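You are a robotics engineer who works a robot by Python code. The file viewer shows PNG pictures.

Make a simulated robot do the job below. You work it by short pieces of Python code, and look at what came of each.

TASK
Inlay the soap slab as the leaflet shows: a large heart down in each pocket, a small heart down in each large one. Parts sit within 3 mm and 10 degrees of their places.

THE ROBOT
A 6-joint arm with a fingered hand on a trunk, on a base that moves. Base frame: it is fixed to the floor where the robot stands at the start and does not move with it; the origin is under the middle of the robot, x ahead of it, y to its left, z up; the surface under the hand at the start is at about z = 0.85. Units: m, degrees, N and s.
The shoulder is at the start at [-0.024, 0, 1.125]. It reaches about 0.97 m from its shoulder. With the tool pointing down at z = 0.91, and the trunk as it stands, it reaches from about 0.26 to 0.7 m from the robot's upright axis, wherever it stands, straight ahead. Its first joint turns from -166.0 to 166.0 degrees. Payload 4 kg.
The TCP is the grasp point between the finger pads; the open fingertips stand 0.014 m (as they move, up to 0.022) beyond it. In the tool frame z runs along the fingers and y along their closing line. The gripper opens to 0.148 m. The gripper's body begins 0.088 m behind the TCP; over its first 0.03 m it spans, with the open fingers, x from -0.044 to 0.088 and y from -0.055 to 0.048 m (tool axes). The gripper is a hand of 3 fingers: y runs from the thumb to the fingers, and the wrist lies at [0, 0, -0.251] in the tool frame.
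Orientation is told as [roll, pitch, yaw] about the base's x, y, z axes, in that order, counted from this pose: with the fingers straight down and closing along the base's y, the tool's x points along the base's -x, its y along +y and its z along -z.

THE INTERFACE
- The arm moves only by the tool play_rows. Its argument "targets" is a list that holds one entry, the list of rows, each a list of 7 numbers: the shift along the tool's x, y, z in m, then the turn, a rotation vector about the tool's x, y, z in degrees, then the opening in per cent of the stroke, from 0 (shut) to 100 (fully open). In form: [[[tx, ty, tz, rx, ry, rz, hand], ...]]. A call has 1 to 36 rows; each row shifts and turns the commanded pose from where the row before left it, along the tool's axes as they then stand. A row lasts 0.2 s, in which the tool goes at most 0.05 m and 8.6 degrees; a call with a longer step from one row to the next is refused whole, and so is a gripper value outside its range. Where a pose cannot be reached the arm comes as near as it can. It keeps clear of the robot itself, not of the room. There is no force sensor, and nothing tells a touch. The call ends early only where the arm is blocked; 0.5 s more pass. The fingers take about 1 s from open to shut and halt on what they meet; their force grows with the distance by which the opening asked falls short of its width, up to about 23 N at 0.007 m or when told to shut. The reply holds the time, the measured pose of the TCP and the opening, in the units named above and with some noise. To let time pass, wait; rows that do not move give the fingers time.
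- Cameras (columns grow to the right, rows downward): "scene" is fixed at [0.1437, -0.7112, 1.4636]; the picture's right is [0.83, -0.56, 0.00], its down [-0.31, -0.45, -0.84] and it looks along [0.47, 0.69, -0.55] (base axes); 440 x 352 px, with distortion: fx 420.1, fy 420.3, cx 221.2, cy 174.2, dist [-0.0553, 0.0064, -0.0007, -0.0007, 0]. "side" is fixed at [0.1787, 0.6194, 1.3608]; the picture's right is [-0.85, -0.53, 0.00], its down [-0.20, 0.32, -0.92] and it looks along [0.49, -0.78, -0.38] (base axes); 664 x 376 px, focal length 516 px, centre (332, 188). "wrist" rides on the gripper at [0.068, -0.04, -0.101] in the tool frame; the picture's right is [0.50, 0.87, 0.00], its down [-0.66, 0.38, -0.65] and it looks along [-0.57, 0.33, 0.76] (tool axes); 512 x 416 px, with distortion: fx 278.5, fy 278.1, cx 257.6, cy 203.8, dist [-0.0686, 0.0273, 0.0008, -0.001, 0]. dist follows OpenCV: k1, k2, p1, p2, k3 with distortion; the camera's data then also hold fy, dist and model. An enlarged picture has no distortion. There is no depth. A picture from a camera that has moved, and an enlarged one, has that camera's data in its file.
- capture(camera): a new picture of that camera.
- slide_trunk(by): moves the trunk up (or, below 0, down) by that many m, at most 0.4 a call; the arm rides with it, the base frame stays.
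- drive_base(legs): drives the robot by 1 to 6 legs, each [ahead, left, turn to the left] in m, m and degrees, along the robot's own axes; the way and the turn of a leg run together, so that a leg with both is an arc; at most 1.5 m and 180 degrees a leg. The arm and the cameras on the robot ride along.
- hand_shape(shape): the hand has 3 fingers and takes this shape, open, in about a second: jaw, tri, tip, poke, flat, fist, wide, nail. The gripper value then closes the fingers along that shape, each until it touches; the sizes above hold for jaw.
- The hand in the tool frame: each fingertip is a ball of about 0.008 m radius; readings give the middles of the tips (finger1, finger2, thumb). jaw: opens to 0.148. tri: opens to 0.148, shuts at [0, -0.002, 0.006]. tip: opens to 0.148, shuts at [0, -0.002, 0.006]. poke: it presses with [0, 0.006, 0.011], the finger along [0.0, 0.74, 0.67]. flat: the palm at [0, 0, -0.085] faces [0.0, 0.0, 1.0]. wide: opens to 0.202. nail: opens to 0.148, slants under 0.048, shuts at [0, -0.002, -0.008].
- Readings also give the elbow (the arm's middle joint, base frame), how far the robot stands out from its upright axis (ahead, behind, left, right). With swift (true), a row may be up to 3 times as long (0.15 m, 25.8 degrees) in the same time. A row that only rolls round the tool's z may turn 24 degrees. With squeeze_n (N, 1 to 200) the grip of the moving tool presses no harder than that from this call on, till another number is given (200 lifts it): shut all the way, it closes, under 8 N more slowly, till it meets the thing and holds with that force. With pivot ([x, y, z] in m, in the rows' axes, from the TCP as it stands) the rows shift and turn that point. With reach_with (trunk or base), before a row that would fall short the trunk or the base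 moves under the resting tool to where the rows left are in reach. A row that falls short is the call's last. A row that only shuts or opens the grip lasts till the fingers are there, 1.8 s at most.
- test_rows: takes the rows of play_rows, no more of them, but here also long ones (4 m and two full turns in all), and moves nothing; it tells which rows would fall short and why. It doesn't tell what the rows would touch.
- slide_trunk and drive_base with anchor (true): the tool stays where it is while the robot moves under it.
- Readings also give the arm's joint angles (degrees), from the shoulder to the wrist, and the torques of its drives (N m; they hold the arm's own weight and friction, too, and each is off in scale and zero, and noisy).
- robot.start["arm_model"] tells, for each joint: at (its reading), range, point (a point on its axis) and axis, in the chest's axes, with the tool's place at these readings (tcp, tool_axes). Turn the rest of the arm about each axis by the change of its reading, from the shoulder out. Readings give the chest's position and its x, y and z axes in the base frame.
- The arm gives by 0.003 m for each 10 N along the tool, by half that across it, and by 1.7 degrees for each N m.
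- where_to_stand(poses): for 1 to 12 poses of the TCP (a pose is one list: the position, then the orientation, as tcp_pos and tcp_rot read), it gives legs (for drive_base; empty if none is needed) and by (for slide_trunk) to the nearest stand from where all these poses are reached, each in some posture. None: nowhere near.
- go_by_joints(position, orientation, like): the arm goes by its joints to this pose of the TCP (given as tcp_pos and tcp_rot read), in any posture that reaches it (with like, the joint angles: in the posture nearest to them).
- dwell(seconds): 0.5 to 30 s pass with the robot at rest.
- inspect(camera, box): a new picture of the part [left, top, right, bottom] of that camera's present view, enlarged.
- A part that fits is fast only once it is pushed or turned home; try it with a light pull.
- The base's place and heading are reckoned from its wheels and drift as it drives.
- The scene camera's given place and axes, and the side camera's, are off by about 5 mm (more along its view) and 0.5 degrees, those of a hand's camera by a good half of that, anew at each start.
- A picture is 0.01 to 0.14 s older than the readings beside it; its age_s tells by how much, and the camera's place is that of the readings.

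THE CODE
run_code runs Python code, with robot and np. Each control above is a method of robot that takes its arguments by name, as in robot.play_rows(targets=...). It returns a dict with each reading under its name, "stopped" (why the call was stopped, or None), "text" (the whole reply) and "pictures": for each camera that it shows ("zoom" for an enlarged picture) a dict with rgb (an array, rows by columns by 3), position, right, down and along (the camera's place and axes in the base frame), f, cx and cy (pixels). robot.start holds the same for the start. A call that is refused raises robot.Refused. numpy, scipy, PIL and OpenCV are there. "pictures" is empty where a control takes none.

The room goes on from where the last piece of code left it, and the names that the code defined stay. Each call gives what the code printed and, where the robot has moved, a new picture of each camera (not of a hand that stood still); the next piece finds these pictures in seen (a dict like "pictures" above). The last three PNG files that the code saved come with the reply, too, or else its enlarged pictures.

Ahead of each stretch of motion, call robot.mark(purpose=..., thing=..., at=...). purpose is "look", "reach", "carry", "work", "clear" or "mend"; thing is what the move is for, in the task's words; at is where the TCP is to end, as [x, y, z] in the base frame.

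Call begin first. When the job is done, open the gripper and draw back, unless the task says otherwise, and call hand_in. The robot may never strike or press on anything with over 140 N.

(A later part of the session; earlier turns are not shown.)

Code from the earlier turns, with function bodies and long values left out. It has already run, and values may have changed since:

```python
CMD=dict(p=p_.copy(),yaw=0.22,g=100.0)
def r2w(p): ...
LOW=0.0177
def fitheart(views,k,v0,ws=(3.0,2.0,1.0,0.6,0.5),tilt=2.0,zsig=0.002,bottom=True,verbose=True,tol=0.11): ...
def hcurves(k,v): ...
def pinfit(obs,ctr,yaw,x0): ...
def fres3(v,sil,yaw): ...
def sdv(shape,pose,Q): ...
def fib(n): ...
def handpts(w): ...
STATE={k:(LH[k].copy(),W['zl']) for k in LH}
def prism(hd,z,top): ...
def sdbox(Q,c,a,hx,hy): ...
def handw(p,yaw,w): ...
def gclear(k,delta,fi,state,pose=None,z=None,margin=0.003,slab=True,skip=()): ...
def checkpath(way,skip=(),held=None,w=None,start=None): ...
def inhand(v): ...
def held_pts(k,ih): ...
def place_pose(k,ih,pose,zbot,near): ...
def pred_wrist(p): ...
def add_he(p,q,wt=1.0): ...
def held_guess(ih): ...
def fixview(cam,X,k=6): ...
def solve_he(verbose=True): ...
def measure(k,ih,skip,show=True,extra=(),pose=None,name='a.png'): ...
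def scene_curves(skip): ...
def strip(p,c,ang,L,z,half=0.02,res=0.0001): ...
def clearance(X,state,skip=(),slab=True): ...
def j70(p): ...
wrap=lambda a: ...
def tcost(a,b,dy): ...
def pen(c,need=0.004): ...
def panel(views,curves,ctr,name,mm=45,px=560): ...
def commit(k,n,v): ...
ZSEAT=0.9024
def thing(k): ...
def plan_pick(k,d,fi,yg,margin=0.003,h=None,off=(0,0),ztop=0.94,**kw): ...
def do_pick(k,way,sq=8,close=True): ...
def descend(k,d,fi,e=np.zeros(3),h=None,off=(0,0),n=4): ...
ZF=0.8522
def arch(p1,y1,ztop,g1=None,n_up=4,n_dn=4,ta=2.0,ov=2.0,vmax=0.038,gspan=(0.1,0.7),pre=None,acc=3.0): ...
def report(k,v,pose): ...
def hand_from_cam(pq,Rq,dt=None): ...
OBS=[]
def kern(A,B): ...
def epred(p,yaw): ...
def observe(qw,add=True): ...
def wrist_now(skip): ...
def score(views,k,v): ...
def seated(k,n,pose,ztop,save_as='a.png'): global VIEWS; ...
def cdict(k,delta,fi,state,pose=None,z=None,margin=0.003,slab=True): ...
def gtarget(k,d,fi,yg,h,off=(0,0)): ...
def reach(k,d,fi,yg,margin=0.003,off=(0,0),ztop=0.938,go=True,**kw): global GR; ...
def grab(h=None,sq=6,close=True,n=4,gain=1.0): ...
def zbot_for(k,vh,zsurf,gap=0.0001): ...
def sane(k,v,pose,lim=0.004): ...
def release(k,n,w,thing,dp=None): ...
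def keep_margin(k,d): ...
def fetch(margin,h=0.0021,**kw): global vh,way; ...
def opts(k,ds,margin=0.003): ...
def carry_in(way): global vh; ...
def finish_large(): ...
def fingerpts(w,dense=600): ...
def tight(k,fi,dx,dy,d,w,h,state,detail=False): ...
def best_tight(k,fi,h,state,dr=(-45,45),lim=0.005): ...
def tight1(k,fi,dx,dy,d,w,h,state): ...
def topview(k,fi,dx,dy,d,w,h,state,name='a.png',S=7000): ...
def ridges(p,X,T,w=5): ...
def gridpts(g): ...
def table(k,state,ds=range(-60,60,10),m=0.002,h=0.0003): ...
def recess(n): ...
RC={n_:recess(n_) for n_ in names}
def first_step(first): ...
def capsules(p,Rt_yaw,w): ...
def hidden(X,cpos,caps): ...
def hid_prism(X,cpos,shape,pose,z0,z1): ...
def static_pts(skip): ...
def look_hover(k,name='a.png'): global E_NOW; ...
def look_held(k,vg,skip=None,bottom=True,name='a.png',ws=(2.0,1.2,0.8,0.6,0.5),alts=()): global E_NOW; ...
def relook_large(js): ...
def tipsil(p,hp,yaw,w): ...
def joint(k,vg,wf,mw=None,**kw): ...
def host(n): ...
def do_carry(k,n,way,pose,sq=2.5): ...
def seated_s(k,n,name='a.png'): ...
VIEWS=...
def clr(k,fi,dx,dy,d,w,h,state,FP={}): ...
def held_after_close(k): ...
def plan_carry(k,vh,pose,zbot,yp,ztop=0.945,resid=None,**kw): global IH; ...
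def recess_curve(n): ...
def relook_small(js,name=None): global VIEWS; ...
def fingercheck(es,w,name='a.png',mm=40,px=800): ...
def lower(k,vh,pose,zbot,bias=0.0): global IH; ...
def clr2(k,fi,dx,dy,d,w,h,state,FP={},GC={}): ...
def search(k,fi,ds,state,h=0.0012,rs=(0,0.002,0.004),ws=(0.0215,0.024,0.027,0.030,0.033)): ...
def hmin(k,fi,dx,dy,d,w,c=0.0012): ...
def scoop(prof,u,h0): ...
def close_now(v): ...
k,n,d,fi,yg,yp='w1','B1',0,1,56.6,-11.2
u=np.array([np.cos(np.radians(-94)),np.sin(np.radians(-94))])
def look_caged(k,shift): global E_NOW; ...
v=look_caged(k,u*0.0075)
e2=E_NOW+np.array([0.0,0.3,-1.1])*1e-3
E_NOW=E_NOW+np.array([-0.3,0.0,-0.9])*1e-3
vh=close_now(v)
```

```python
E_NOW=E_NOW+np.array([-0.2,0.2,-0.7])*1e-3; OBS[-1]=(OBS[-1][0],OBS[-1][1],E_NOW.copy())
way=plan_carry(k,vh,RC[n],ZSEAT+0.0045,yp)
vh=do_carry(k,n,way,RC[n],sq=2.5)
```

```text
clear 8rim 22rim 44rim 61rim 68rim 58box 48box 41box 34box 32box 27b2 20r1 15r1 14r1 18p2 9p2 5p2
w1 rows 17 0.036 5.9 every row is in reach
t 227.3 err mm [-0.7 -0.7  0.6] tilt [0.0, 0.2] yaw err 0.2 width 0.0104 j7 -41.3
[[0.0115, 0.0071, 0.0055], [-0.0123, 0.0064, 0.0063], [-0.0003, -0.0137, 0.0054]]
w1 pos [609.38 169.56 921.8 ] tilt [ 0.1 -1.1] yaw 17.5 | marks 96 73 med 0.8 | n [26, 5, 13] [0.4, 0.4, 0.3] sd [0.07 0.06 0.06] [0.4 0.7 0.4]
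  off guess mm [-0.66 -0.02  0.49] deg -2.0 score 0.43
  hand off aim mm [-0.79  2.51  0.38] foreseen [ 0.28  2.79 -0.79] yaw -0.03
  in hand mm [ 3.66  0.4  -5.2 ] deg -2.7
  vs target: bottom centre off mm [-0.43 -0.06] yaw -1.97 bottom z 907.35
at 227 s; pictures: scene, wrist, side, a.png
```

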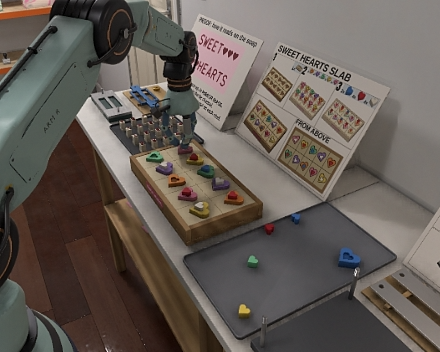

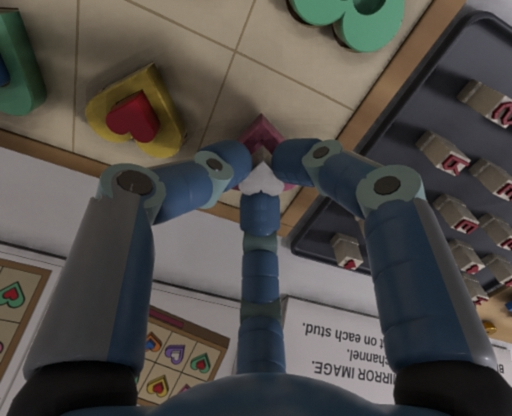

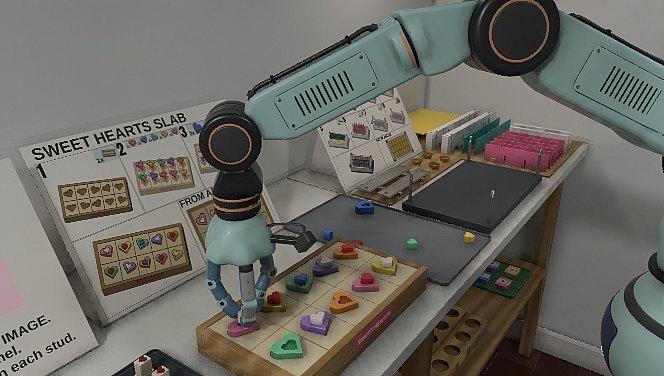

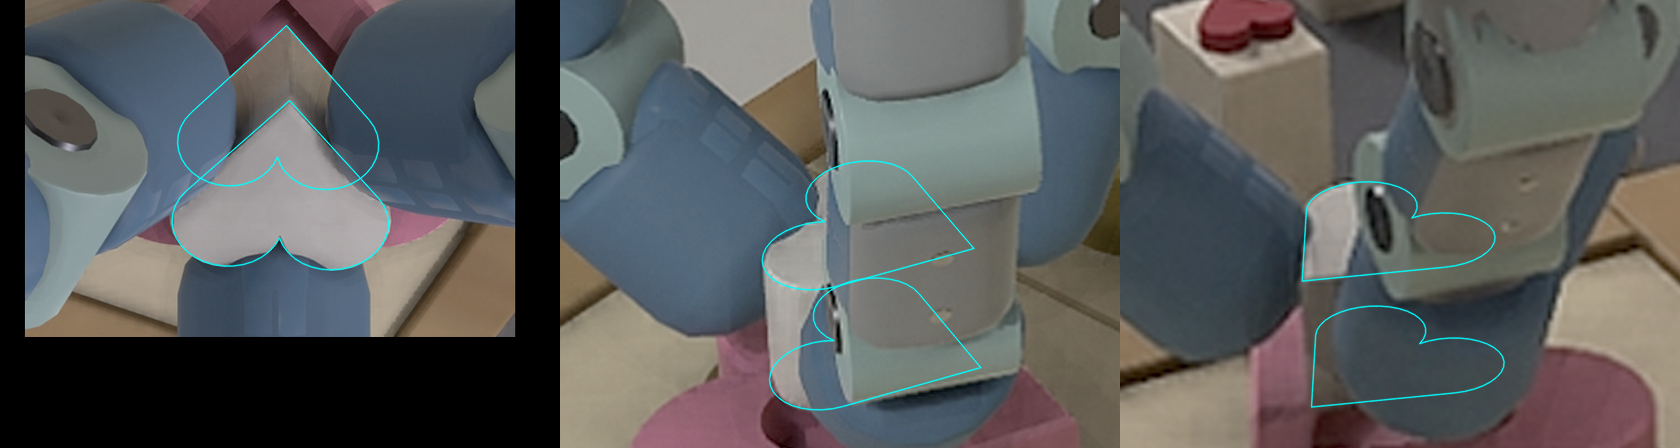

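```python
vh=lower(k,vh,RC[n],ZSEAT+0.0004,bias=0.0002)
st={j:x for j,x in STATE.items() if j!='w1'}
search('b1',0,(-45,-30,-20,-10,0),st,rs=(0,0.003,0.006),ws=(0.0215,0.025,0.029,0.033,0.037),h=0.0016)
```

```text
correction mm [ 0.26  0.1  -4.55] deg 1.97 tangential -0.27
t 228.2 err mm [-2.4 -0.4  0.3] tilt [-0.1, 0.2] yaw err -0.07 width 0.0109 j7 -43.1
[[0.0115, 0.0071, 0.0055], [-0.0123, 0.0064, 0.0063], [-0.0003, -0.0137, 0.0054]]
w1 pos [610.38 170.22 917.5 ] tilt [2.2 2.1] yaw 21.4 | marks 95 72 med 0.7 | n [11, 0, 11] [0.3, None, 0.3] sd [0.09 0.09 0.12] [1.1 1.7 0.7]
  off guess mm [0.88 0.47 0.25] deg 2.0 score 0.43
  hand off aim mm [-0.49  2.84  0.92] foreseen [ 0.    2.72 -0.49] yaw -0.14
  in hand mm [ 4.17  0.33 -5.48] deg -0.8
  vs target: bottom centre off mm [-0.16  0.94] yaw 1.97 bottom z 903.18
-45 0 min -1.7 dir 0 w 0.0215 {'b1': np.float64(-0.8), 'rim': np.float64(-1.7)} shut -0.9
-45 0.003 min -0.7 dir 270 w 0.025 {'b1': np.float64(-0.7), 'rim': np.float64(-0.7)} shut 0.6
-45 0.006 min -0.1 dir 270 w 0.029 {'b1': np.float64(-0.1), 'rim': np.float64(0.0)} shut 2.4
-30 0 min 0.3 dir 0 w 0.0215 {'b1': np.float64(0.4), 'rim': np.float64(0.3)} shut 1.2
-30 0.003 min 1.1 dir 270 w 0.029 {'b1': np.float64(2.1), 'rim': np.float64(1.1)} shut 3.4
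-30 0.006 min 2.4 dir 270 w 0.033 {'b1': np.float64(2.4), 'rim': np.float64(2.8)} shut 5.4
-20 0 min -1.1 dir 0 w 0.0215 {'b1': np.float64(1.2), 'rim': np.float64(-1.1)} shut -0.1
-20 0.003 min -0.3 dir 240 w 0.025 {'b1': np.float64(0.1), 'rim': np.float64(-0.3)} shut 1.1
-20 0.006 min 0.8 dir 270 w 0.029 {'b1': np.float64(0.8), 'rim': np.float64(1.0)} shut 3.2
-10 0 min -2.2 dir 0 w 0.0215 {'b1': np.float64(1.9), 'rim': np.float64(-2.2)} shut -1.6
-10 0.003 min -1.2 dir 240 w 0.0215 {'b1': np.float64(-1.0), 'rim': np.float64(-1.2)} shut -0.3
-10 0.006 min -0.5 dir 270 w 0.025 {'b1': np.float64(-0.5), 'rim': np.float64(-0.3)} shut 1.2
0 0 min -3.3 dir 0 w 0.0215 {'b1': np.float64(2.4), 'rim': np.float64(-3.3)} shut -2.1
0 0.003 min -2.2 dir 240 w 0.0215 {'b1': np.float64(-0.4), 'rim': np.float64(-2.2)} shut -1.5
0 0.006 min -1.5 dir 270 w 0.025 {'b1': np.float64(-0.1), 'rim': np.float64(-1.5)} shut -0.1
at 228 s; pictures: scene, wrist, side, a.png, b.png
```

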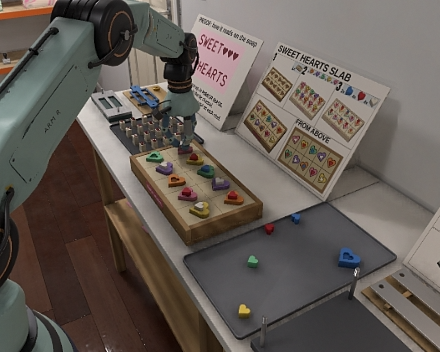

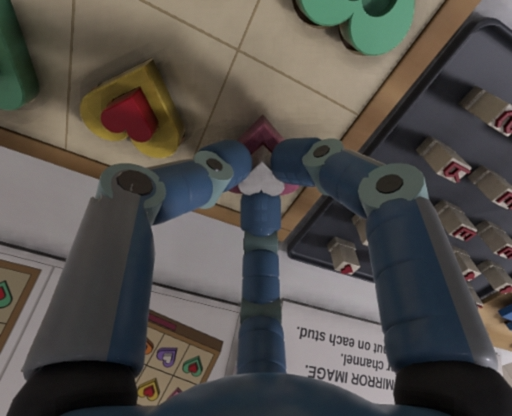

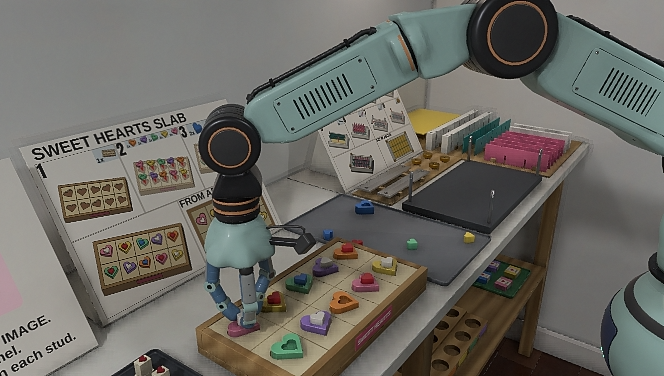

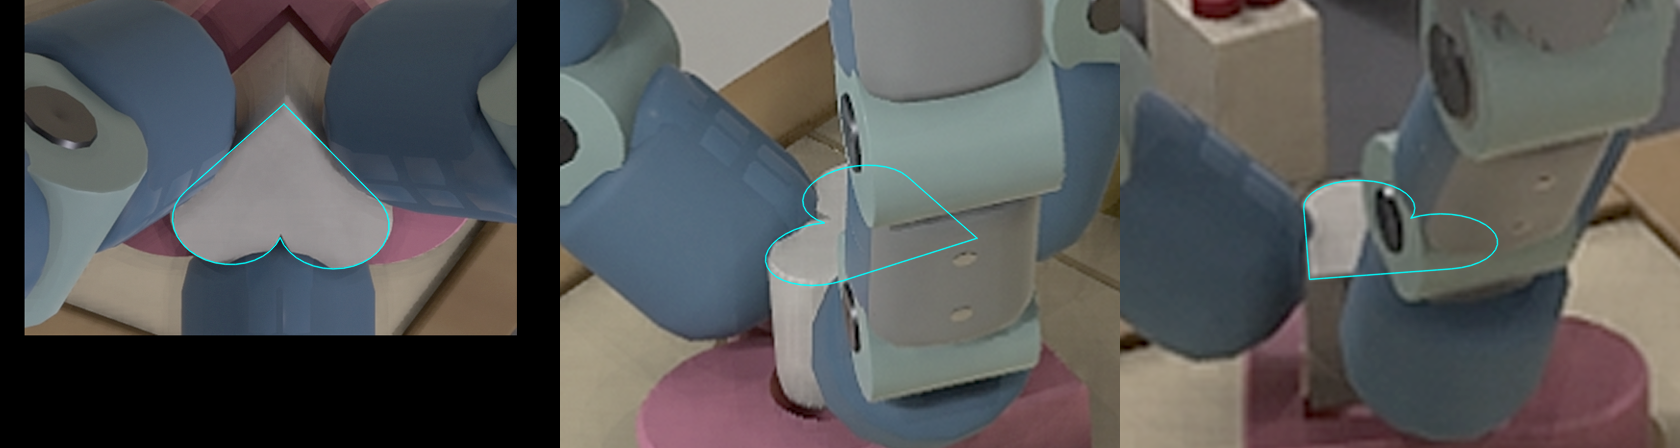

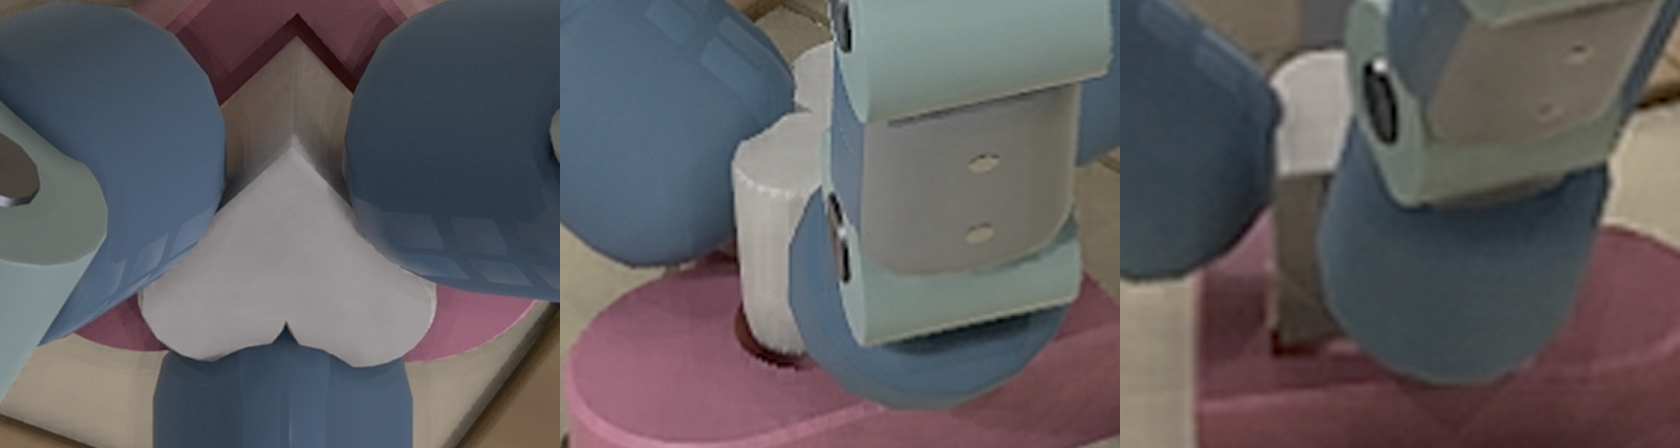

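```python
release(k,n,0.0235,thing(k),dp=[0.0,-0.0002,-0.002])
v=seated_s(k,n)
```

```text
t 229.6 err mm [-2.1 -1.2  0.5] tilt [-0.1, 0.2] yaw err -0.07 width 0.0228 j7 -43.1
[[0.0169, 0.0096, 0.0048], [-0.0177, 0.0096, 0.0065], [-0.0001, -0.0206, 0.0054]]
w1 pos [610.38 169.74 911.07] tilt [ 0.9 -1.4] yaw 20.5 | marks 107 69 med 0.9 | n [21, 8, 20] [0.3, 1.6, 0.1] sd [0.06 0.06 0.1 ] [0.8 1.3 0.4]
  off place mm [ 0.33  0.   -0.33] deg 1.1 score 0.65
at 230 s; pictures: scene, wrist, side, a.png
```

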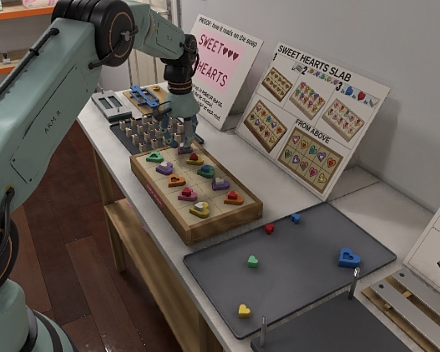

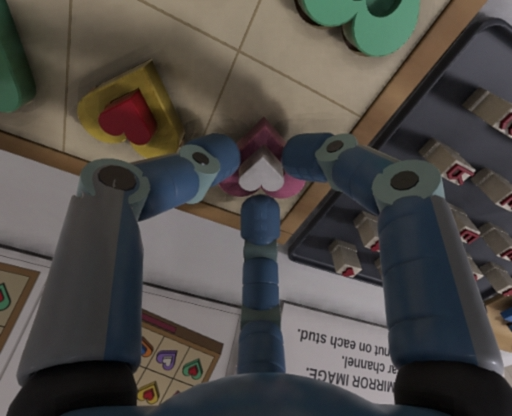

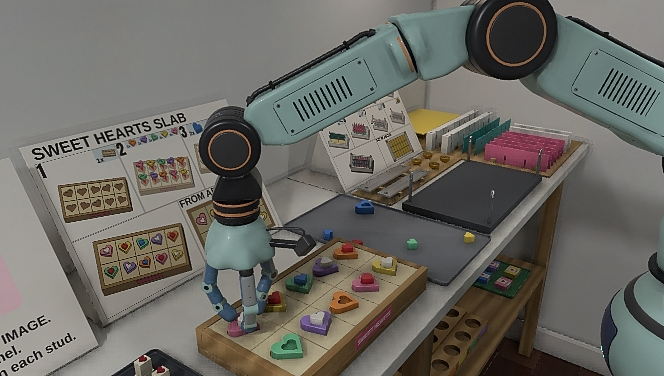

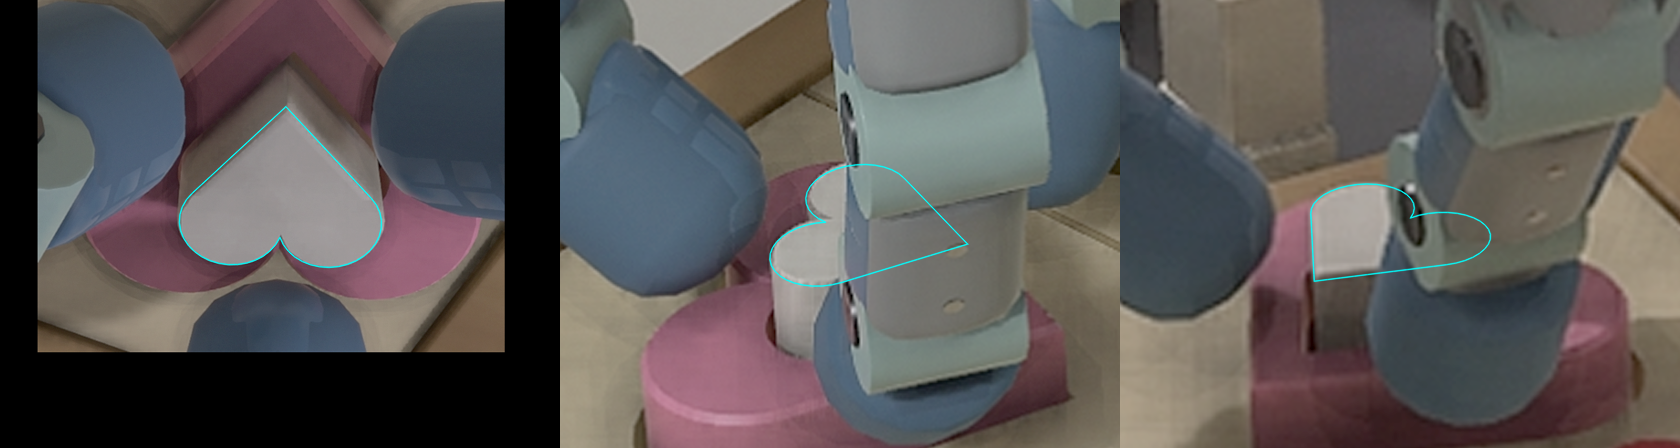

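```python
commit(k,n,v)
k,n,d,fi,yg,yp='b1','F3',-20,0,7.7,-129.0
v=reach(k,d,fi,yg,margin=keep_margin(k,d),ztop=0.945)
relook_large(['o2']); relook_small(['w1']); fingercheck([E_NOW],CMD['g']*0.00148,'b.png')
u=np.array([np.cos(np.radians(-94)),np.sin(np.radians(-94))])
for s in range(0,12,2):
    dx,dy=u*s*1e-3; h=hmin(k,fi,dx,dy,d,0.0235); c=clr2(k,fi,dx,dy,d,0.0235,h,STATE)
    print(s,round(h*1e3,1),{j:round(x*1e3,1) for j,x in c.items()})
```

```text
clear 2p2 6w1 12w1 16r1 15r1 17r1 17b2 29b2 29v1 32box 31box 28box 27b1 15b1 10b1
b1 rows 15 0.038 1.6 every row is in reach
t 232.9 err mm [-1.5 -2.1 -0.8] tilt [0.2, 0.1] yaw err -0.02 width 0.0232 j7 -94.1
[[0.0169, 0.0096, 0.0048], [-0.0177, 0.0096, 0.0065], [-0.0001, -0.0206, 0.0054]]
b1 pos [ 692.19 -189.42  867.43] tilt [-0.  -0.1] yaw -182.1 | marks 28 0 med 0.2 | n [37, 21, 40] [0.3, 0.8, 0.6] sd [0.07 0.05 0.05] [0.1 0.1 0.2]
  heart off its known place mm [-0.42  0.06  0.23] deg 0.2
  hand off aim mm [ 1.24  0.4  -1.24] foreseen [ 2.13  0.22 -0.68] yaw -0.06
  tips above floor mm 21.45
o2 F3 moved [ 0.03  0.04 -0.05] 0.0 vs pocket [-0.02  0.39] -0.5 [0.91, 0.88]
w1 B1 top 911.41 vs recess [ 0.16 -0.23] 0.9 tilt [-0.2 -0.4] [0.97, 0.97]
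0 5.6 {'b1': np.float64(2.2), 'r2': np.float64(22.3), 'rim': np.float64(1.3)}
2 4.4 {'b1': np.float64(0.7), 'r2': np.float64(22.0), 'rim': np.float64(1.3)}
4 2.6 {'b1': np.float64(-0.8), 'r2': np.float64(21.9), 'rim': np.float64(1.3)}
6 1.0 {'b1': np.float64(-2.2), 'r2': np.float64(21.9), 'rim': np.float64(1.4)}
8 1.0 {'b1': np.float64(-3.0), 'r2': np.float64(22.0), 'rim': np.float64(2.8)}
10 1.0 {'b1': np.float64(-3.5), 'r2': np.float64(22.2), 'rim': np.float64(4.2)}
at 233 s; pictures: scene, wrist, side, a.png, b.png
```

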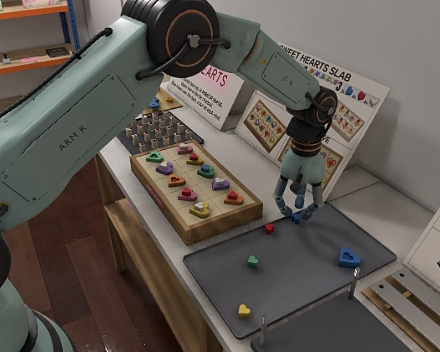

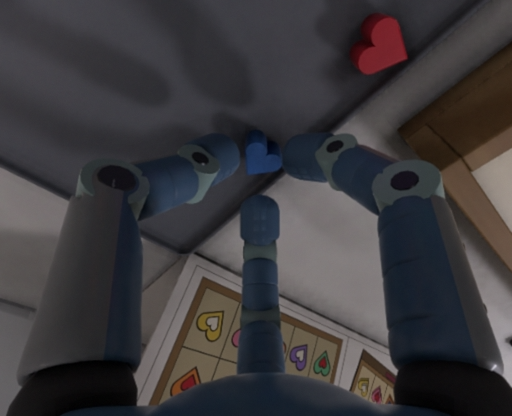

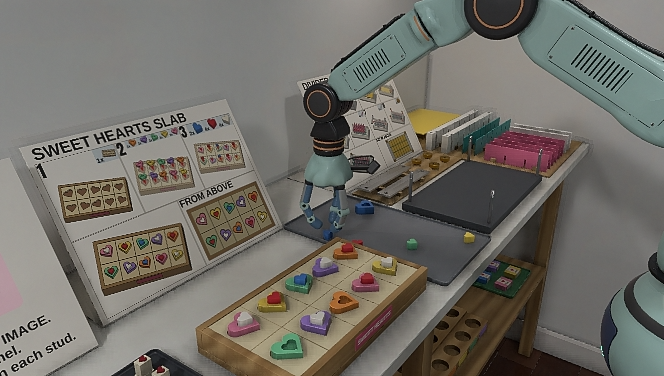

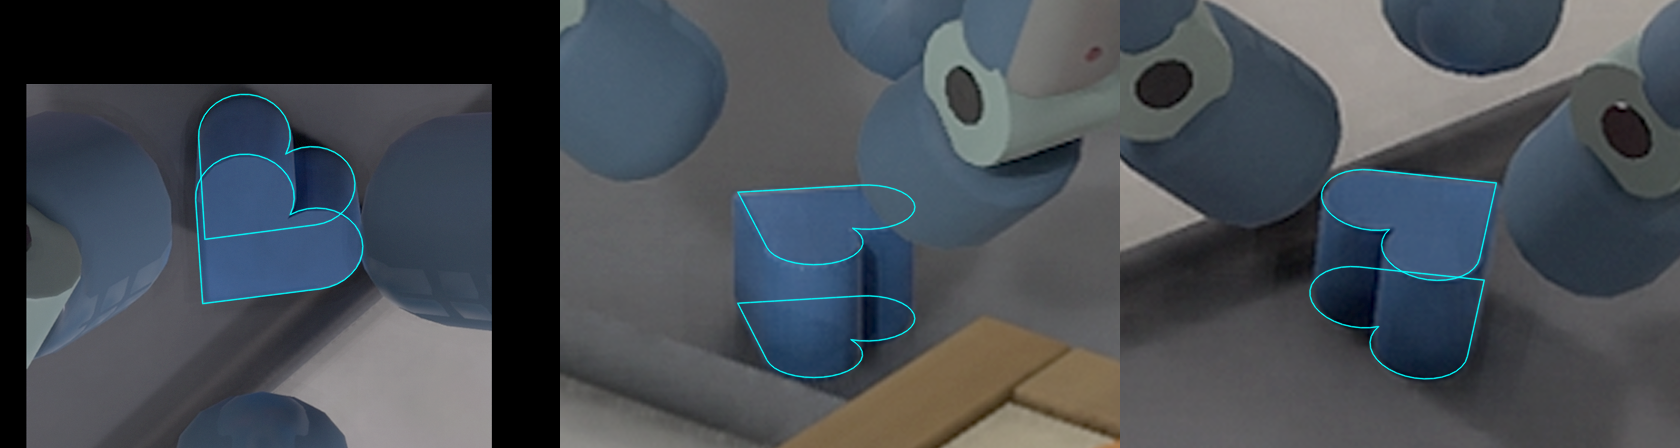

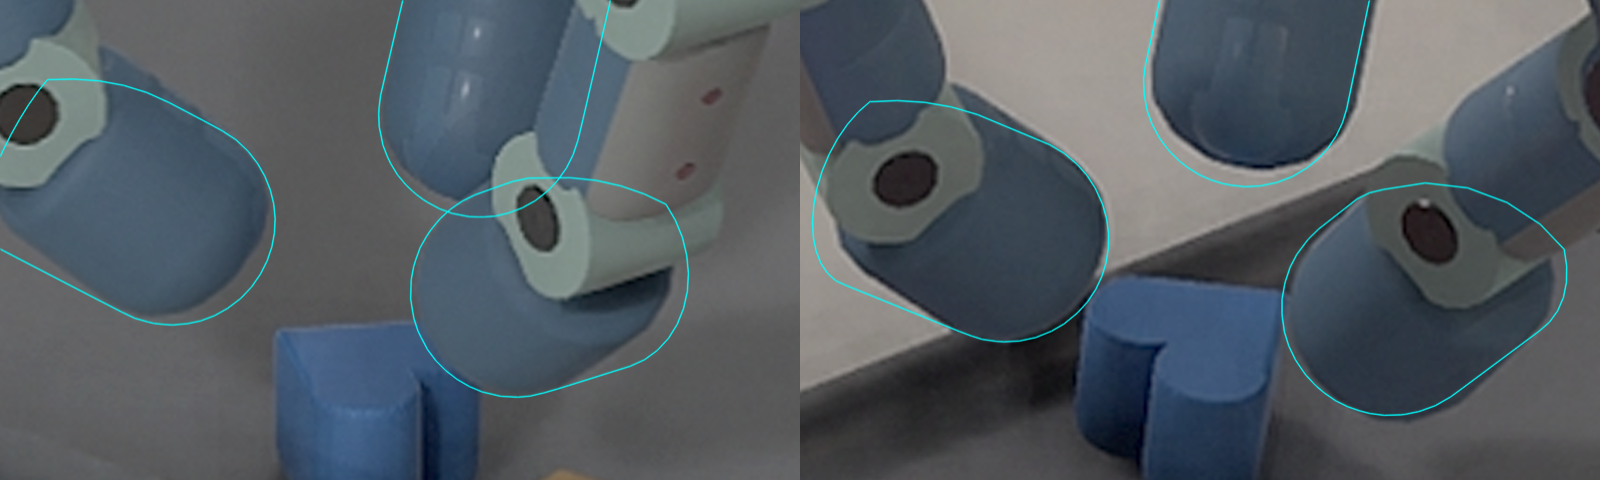

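```python
E_NOW=E_NOW+np.array([0.4,0.0,0.45])*1e-3; OBS[-1]=(OBS[-1][0],OBS[-1][1],E_NOW.copy())
scoop([(2.5,4.8),(5.5,2.4),(7,1.5)],u,0.0064)
v=look_caged(k,u*0.0035)
if np.degrees(np.linalg.norm(v[3:5]))<3 and score(VIEWS[:1],k,v)>0.6:
    vh=close_now(v)
```

```text
descend by [  0.1  -0.1 -15.5] 0.2
clear 12rim 5rim 1rim 1rim 2rim 2rim
t 234.4 err mm [-0.8 -1.   0.7] tilt [0.2, 0.1] yaw err 0.2 width 0.0232 j7 -95.3
[[0.0169, 0.0096, 0.0048], [-0.0177, 0.0096, 0.0065], [-0.0001, -0.0206, 0.0054]]
b1 pos [ 691.28 -191.44  867.21] tilt [0.4 0.2] yaw -185.5 | marks 25 0 med 0.1 | n [34, 30, 29] [0.6, 0.3, 0.3] sd [0.08 0.06 0.04] [0.3 0.4 0.4]
  hand off aim mm [ 1.66  0.3  -0.45] foreseen [ 2.04  0.2  -0.7 ] yaw 0.11
tips above floor 1.8332191303556122
at 234 s; pictures: scene, wrist, side, a.png
```

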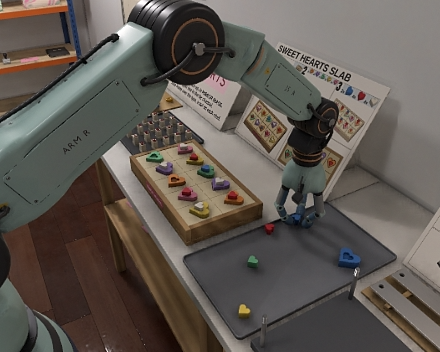

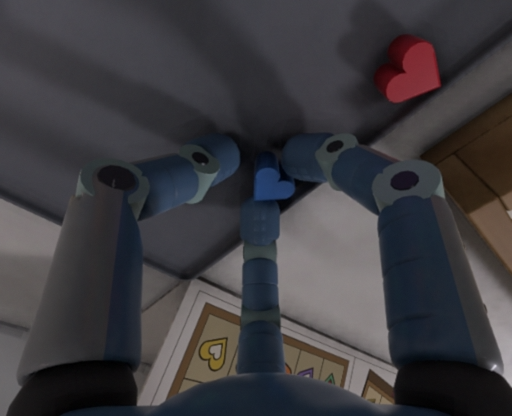

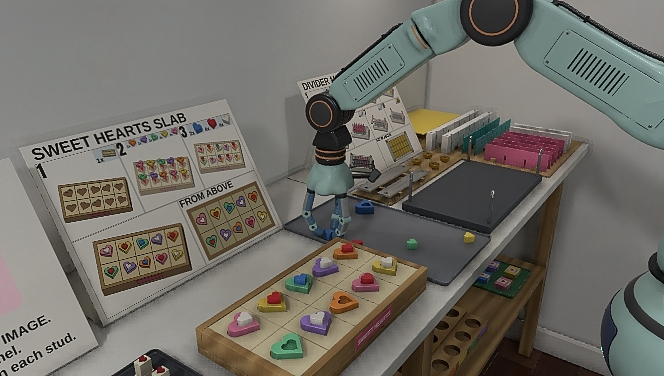

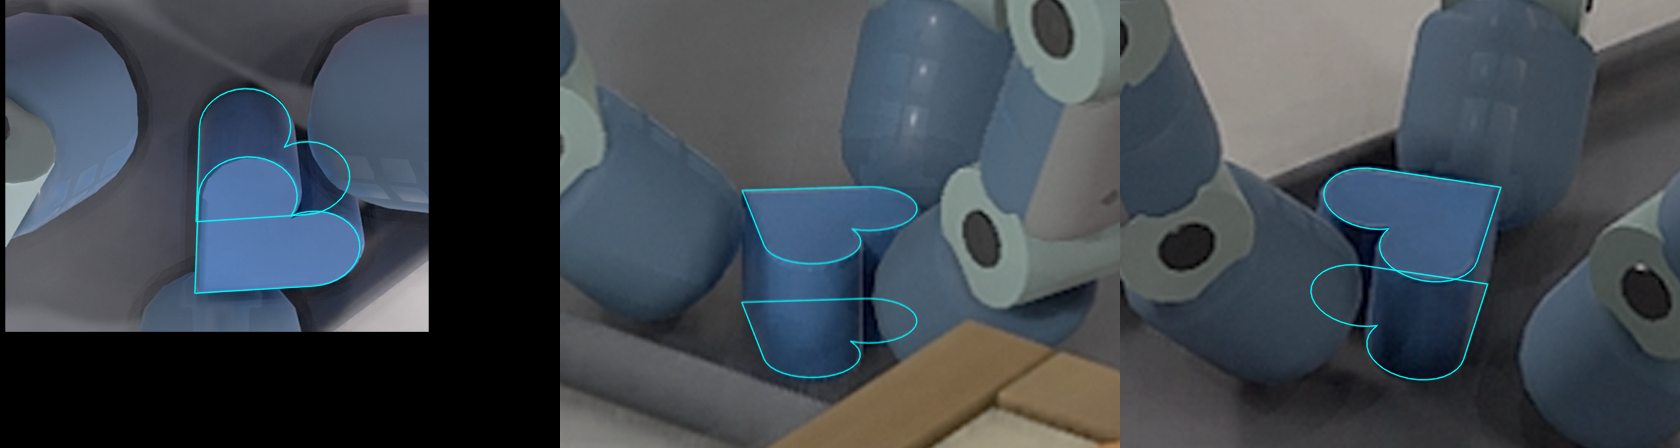

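```python
vh=close_now(v)
```

```text
t 235.7 err mm [-0.7 -0.9  0.6] tilt [0.1, 0.1] yaw err 0.2 width 0.0126 j7 -95.3
[[0.0136, 0.0079, 0.0062], [-0.0131, 0.0072, 0.0061], [-0.0006, -0.0123, 0.0058]]
b1 pos [ 690.95 -194.92  867.65] tilt [ 1.5 -1.5] yaw -196.2 | marks 30 0 med 0.2 | n [18, 26, 20] [0.3, 0.3, 0.3] sd [0.07 0.08 0.06] [0.4 0.5 0.5]
  off guess mm [-0.85  1.47 -0.05] deg -10.8 score 0.61
  hand off aim mm [ 1.95 -0.11 -0.27] foreseen [ 1.99  0.21 -0.66] yaw 0.03
  in hand mm [ 4.29 -1.69 -4.27] deg 5.9
at 236 s; pictures: scene, wrist, side, a.png
```

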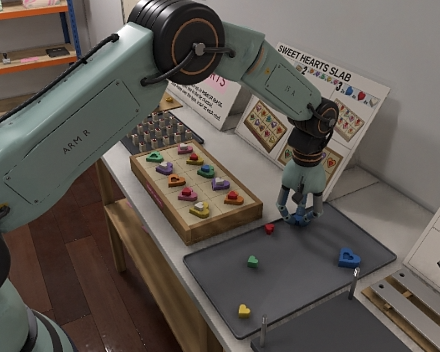

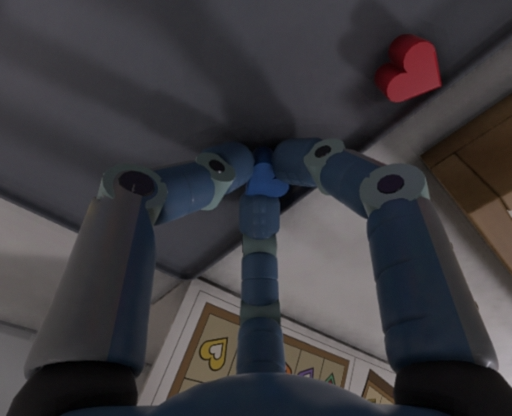

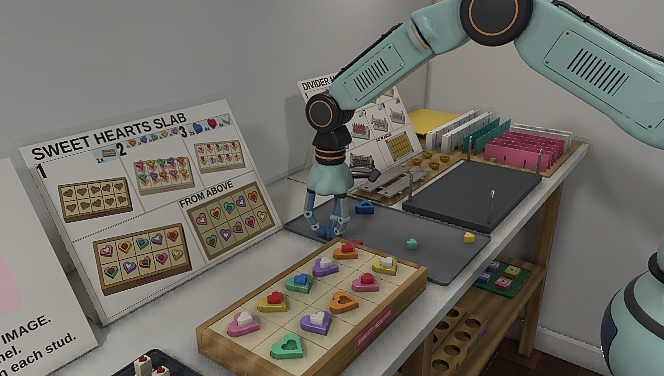

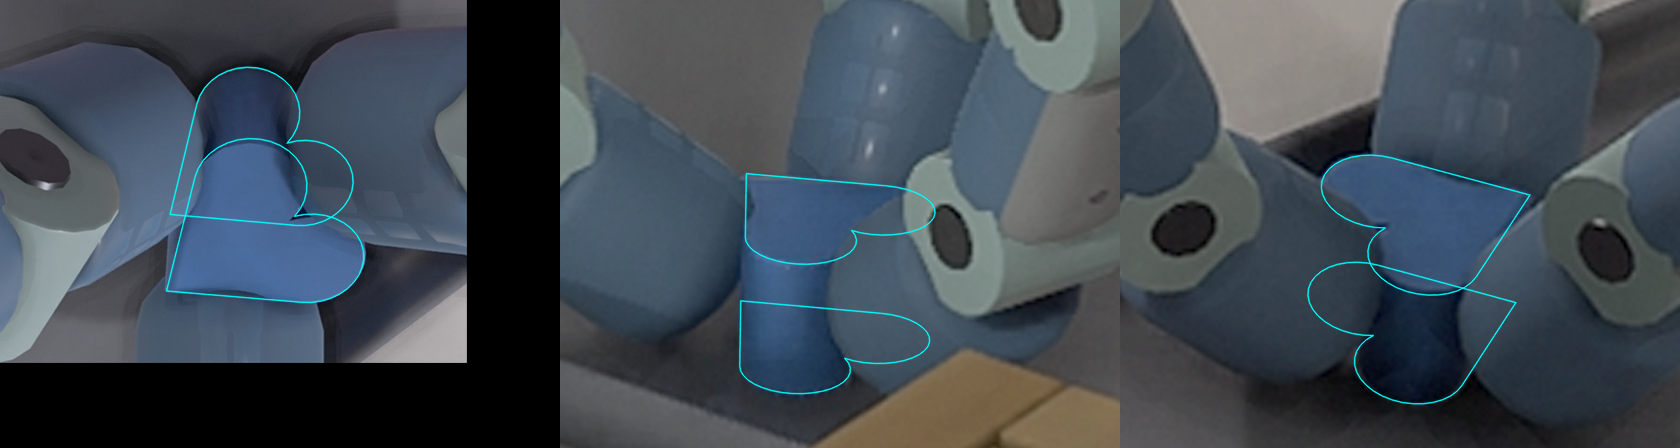

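```python
vh[3:5]*=0.6
way=plan_carry(k,vh,RC[n],ZSEAT+0.0045,yp,resid=5)
vh=do_carry(k,n,way,RC[n],sq=2.5)
```

```text
clear 8rim 20rim 42rim 53box 44box 35box 32box 31box 29o1 23r4 16r4 15r4 15r4 15w2 15w2 15w2 22r3 23r3 22r3 23r3 19o2 9o2 4o2
b1 rows 23 0.025 8.3 every row is in reach
t 240.7 err mm [ 0.3 -0.9  0.1] tilt [0.1, 0.1] yaw err 0.19 width 0.0112 j7 81.4
[[0.0136, 0.0079, 0.0062], [-0.0128, 0.0077, 0.0062], [-0.0006, -0.0123, 0.0058]]
b1 pos [518.28  48.13 920.65] tilt [0.8 2.1] yaw 20.5 | marks 174 124 med 0.3 | n [11, 7, 15] [0.6, 0.3, 0.1] sd [0.11 0.18 0.09] [1.3 1.1 0.4]
  off guess mm [ 1.34 -0.15 -0.65] deg 0.2 score 0.35
  hand off aim mm [ 0.35  1.76 -0.45] foreseen [ 0.03  1.36 -0.45] yaw 0.16
  in hand mm [ 5.04 -2.24 -4.91] deg 5.2
  vs target: bottom centre off mm [0.8  0.05] yaw 0.19 bottom z 906.35
at 241 s; pictures: scene, wrist, side, a.png
```

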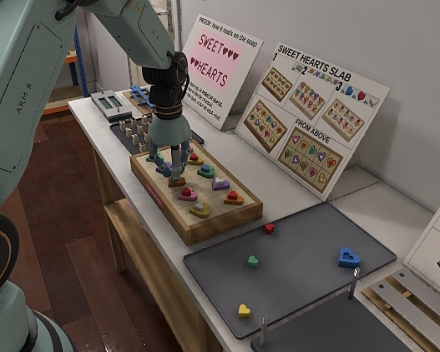

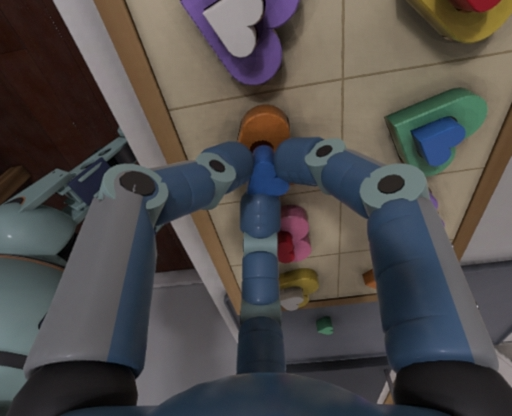

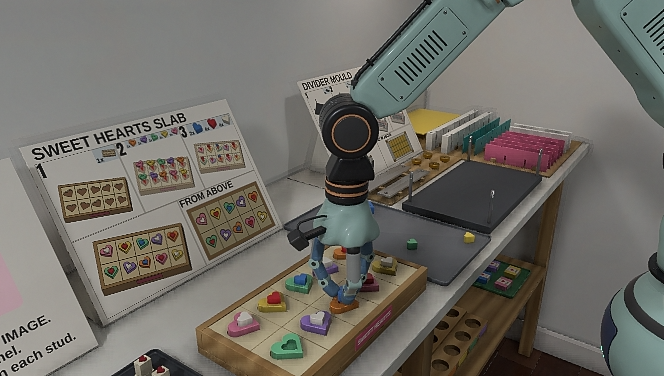

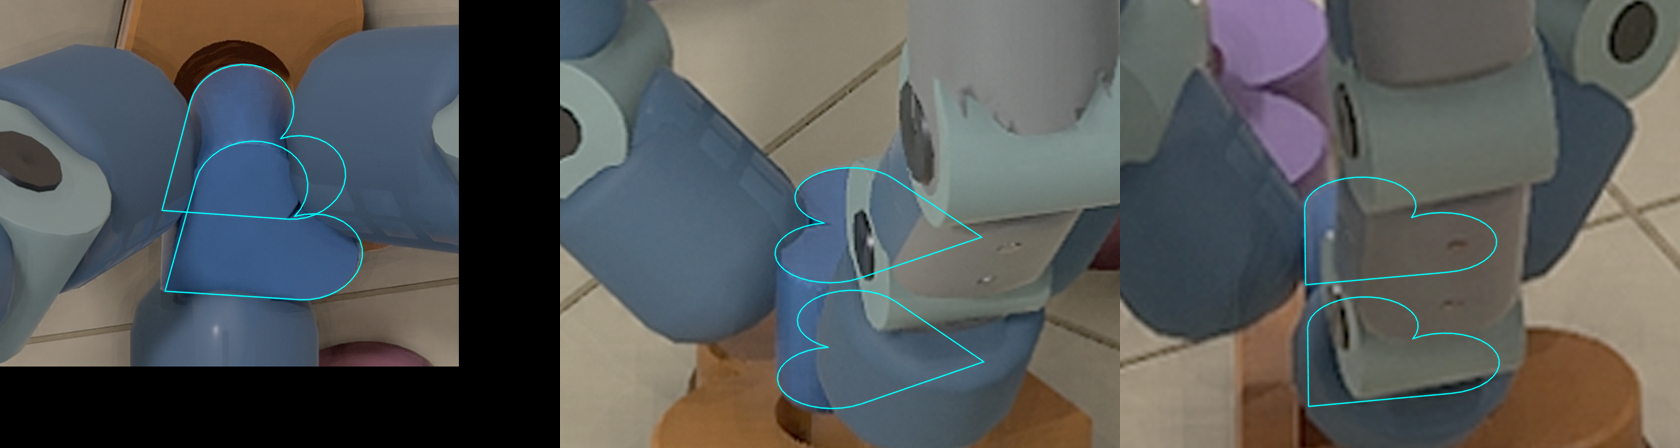

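```python
vh=lower(k,vh,RC[n],ZSEAT+0.0005)
st={j:x for j,x in STATE.items() if j!='b1'}
search('r2',1,(-40,-30,-20,-10,0,10),st,rs=(0,0.003,0.006),ws=(0.0215,0.025,0.029,0.033,0.037),h=0.0016)
```

```text
correction mm [-0.8  -0.04 -3.45] deg -0.21 tangential 0.4
t 241.6 err mm [-0.5 -1.8 -1.4] tilt [0.1, 0.1] yaw err -0.09 width 0.0112 j7 81.9
[[0.0136, 0.0079, 0.0062], [-0.0128, 0.0077, 0.0062], [-0.0006, -0.0123, 0.0058]]
b1 pos [517.01  47.82 917.35] tilt [0.3 2.9] yaw 19.8 | marks 184 122 med 0.4 | n [10, 4, 10] [0.2, 0.2, 0.2] sd [0.11 0.2  0.09] [1.5 1.3 0.7]
  off guess mm [-0.47 -0.25  0.15] deg -0.5 score 0.65
  hand off aim mm [-0.03  1.55 -0.16] foreseen [ 0.07  1.42 -0.45] yaw -0.08
  in hand mm [ 4.95 -2.25 -5.05] deg 4.7
  vs target: bottom centre off mm [-0.68 -0.35] yaw -0.53 bottom z 903.11
-40 0 min -2.0 dir 0 w 0.0215 {'r2': np.float64(-0.5), 'rim': np.float64(-2.0)} shut -1.0
-40 0.003 min -1.0 dir 270 w 0.0215 {'r2': np.float64(-1.0), 'rim': np.float64(-0.9)} shut 0.1
-40 0.006 min -0.3 dir 270 w 0.025 {'r2': np.float64(-0.3), 'rim': np.float64(0.2)} shut 2.6
-30 0 min -0.9 dir 0 w 0.0215 {'r2': np.float64(0.5), 'rim': np.float64(-0.9)} shut 0.1
-30 0.003 min 0.2 dir 270 w 0.025 {'r2': np.float64(1.0), 'rim': np.float64(0.2)} shut 2.1
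-30 0.006 min 1.7 dir 270 w 0.029 {'r2': np.float64(2.4), 'rim': np.float64(1.7)} shut 4.8
-20 0 min -1.3 dir 0 w 0.0215 {'r2': np.float64(1.2), 'rim': np.float64(-1.3)} shut -0.5
-20 0.003 min -0.3 dir 270 w 0.025 {'r2': np.float64(1.3), 'rim': np.float64(-0.3)} shut 1.1
-20 0.006 min 0.9 dir 270 w 0.029 {'r2': np.float64(1.9), 'rim': np.float64(0.9)} shut 3.1
-10 0 min -2.7 dir 0 w 0.0215 {'r2': np.float64(1.9), 'rim': np.float64(-2.7)} shut -1.6
-10 0.003 min -1.4 dir 270 w 0.0215 {'r2': np.float64(-0.4), 'rim': np.float64(-1.4)} shut -0.7
-10 0.006 min -0.7 dir 270 w 0.025 {'r2': np.float64(-0.7), 'rim': np.float64(-0.3)} shut 1.0
0 0 min -3.3 dir 0 w 0.0215 {'r2': np.float64(2.4), 'rim': np.float64(-3.3)} shut -2.7
0 0.003 min -2.4 dir 240 w 0.0215 {'r2': np.float64(-0.6), 'rim': np.float64(-2.4)} shut -1.6
0 0.006 min -1.5 dir 270 w 0.025 {'r2': np.float64(-1.0), 'rim': np.float64(-1.5)} shut -0.1
10 0 min -3.6 dir 0 w 0.0215 {'r2': np.float64(1.9), 'rim': np.float64(-3.6)} shut -3.0
10 0.003 min -2.9 dir 240 w 0.0215 {'r2': np.float64(-1.0), 'rim': np.float64(-2.9)} shut -2.0
10 0.006 min -1.9 dir 300 w 0.0215 {'r2': np.float64(-1.3), 'rim': np.float64(-1.9)} shut -1.1
at 242 s; pictures: scene, wrist, side, a.png, b.png
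```

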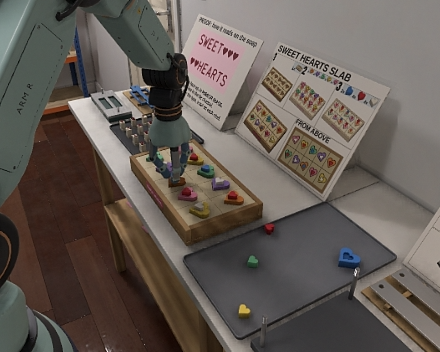

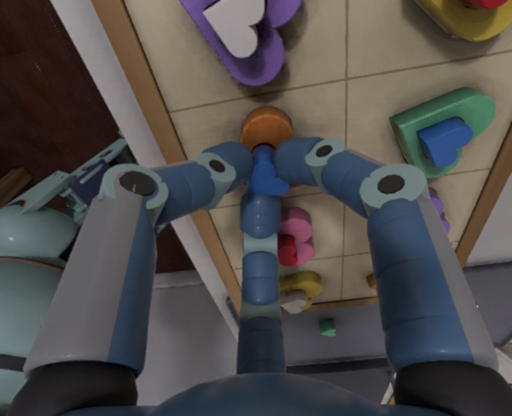

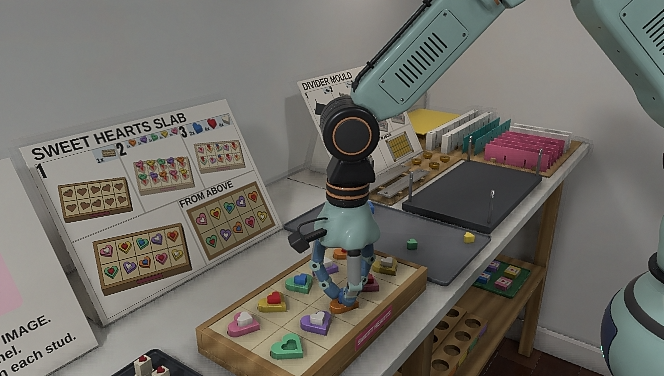

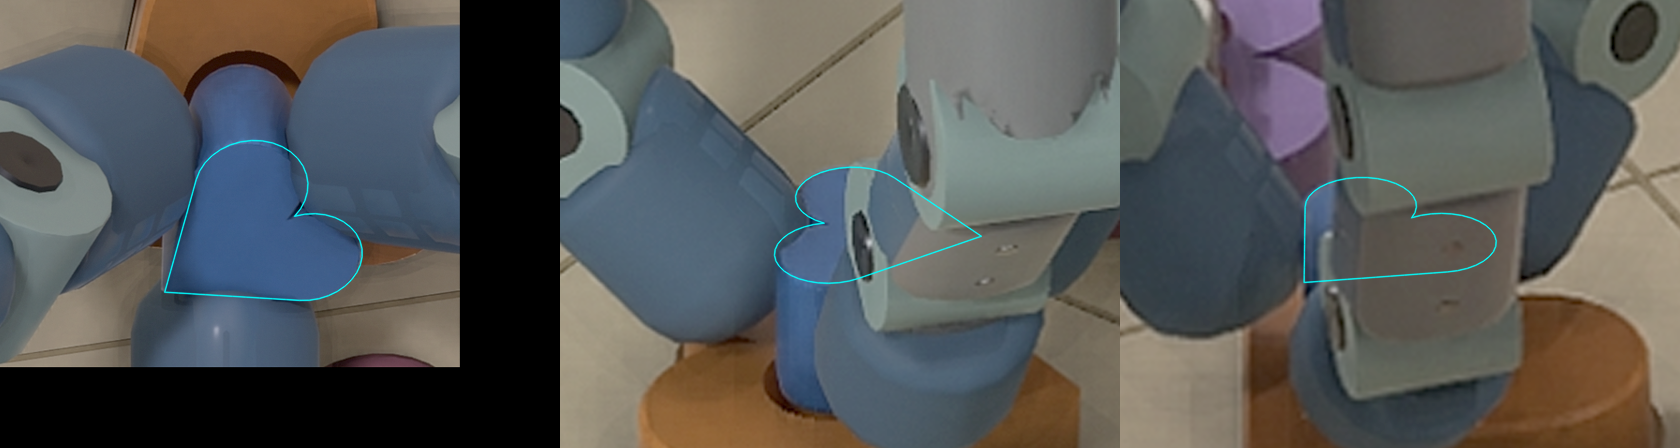

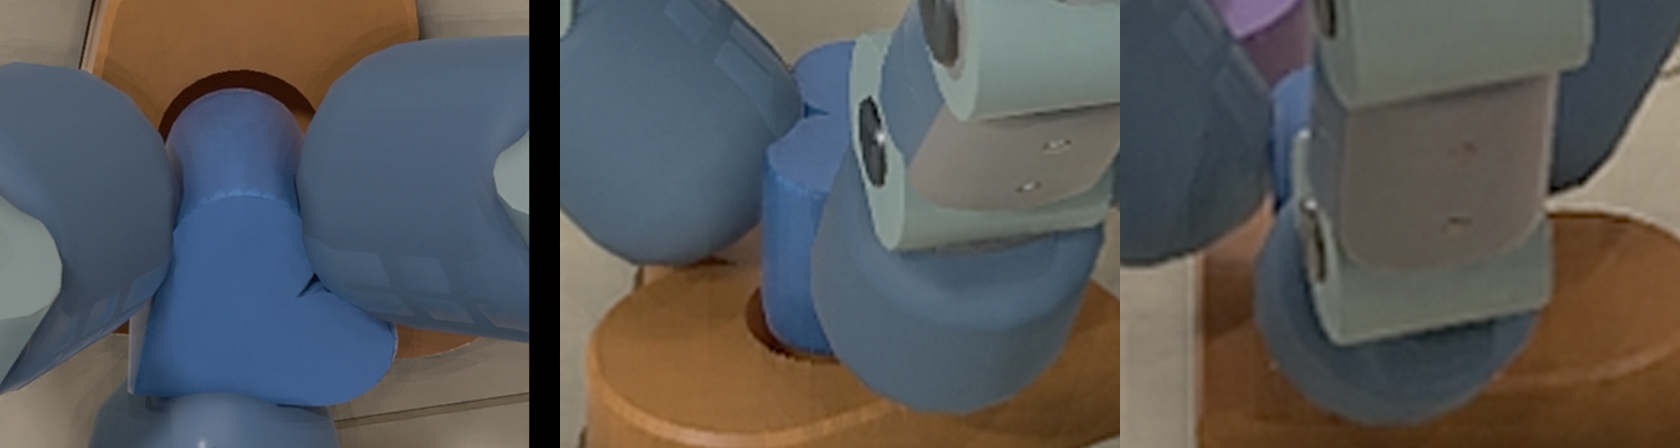

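```python
release(k,n,0.0235,thing(k),dp=[0.0003,0.0002,-0.0018])
v=seated_s(k,n)
```

```text
t 242.9 err mm [-0.1 -1.1 -0.4] tilt [0.1, 0.2] yaw err -0.09 width 0.0232 j7 82.0
[[0.0168, 0.0101, 0.0065], [-0.0175, 0.0104, 0.006], [0.0002, -0.0179, 0.0065]]
b1 pos [516.64  47.84 911.4 ] tilt [-0.6  0. ] yaw 22.0 | marks 180 130 med 0.4 | n [22, 13, 13] [0.2, 0.4, 0.5] sd [0.05 0.08 0.07] [0.7 0.6 0.3]
  off place mm [-0.31 -0.44  0.  ] deg 1.7 score 0.78
at 243 s; pictures: scene, wrist, side, a.png
```

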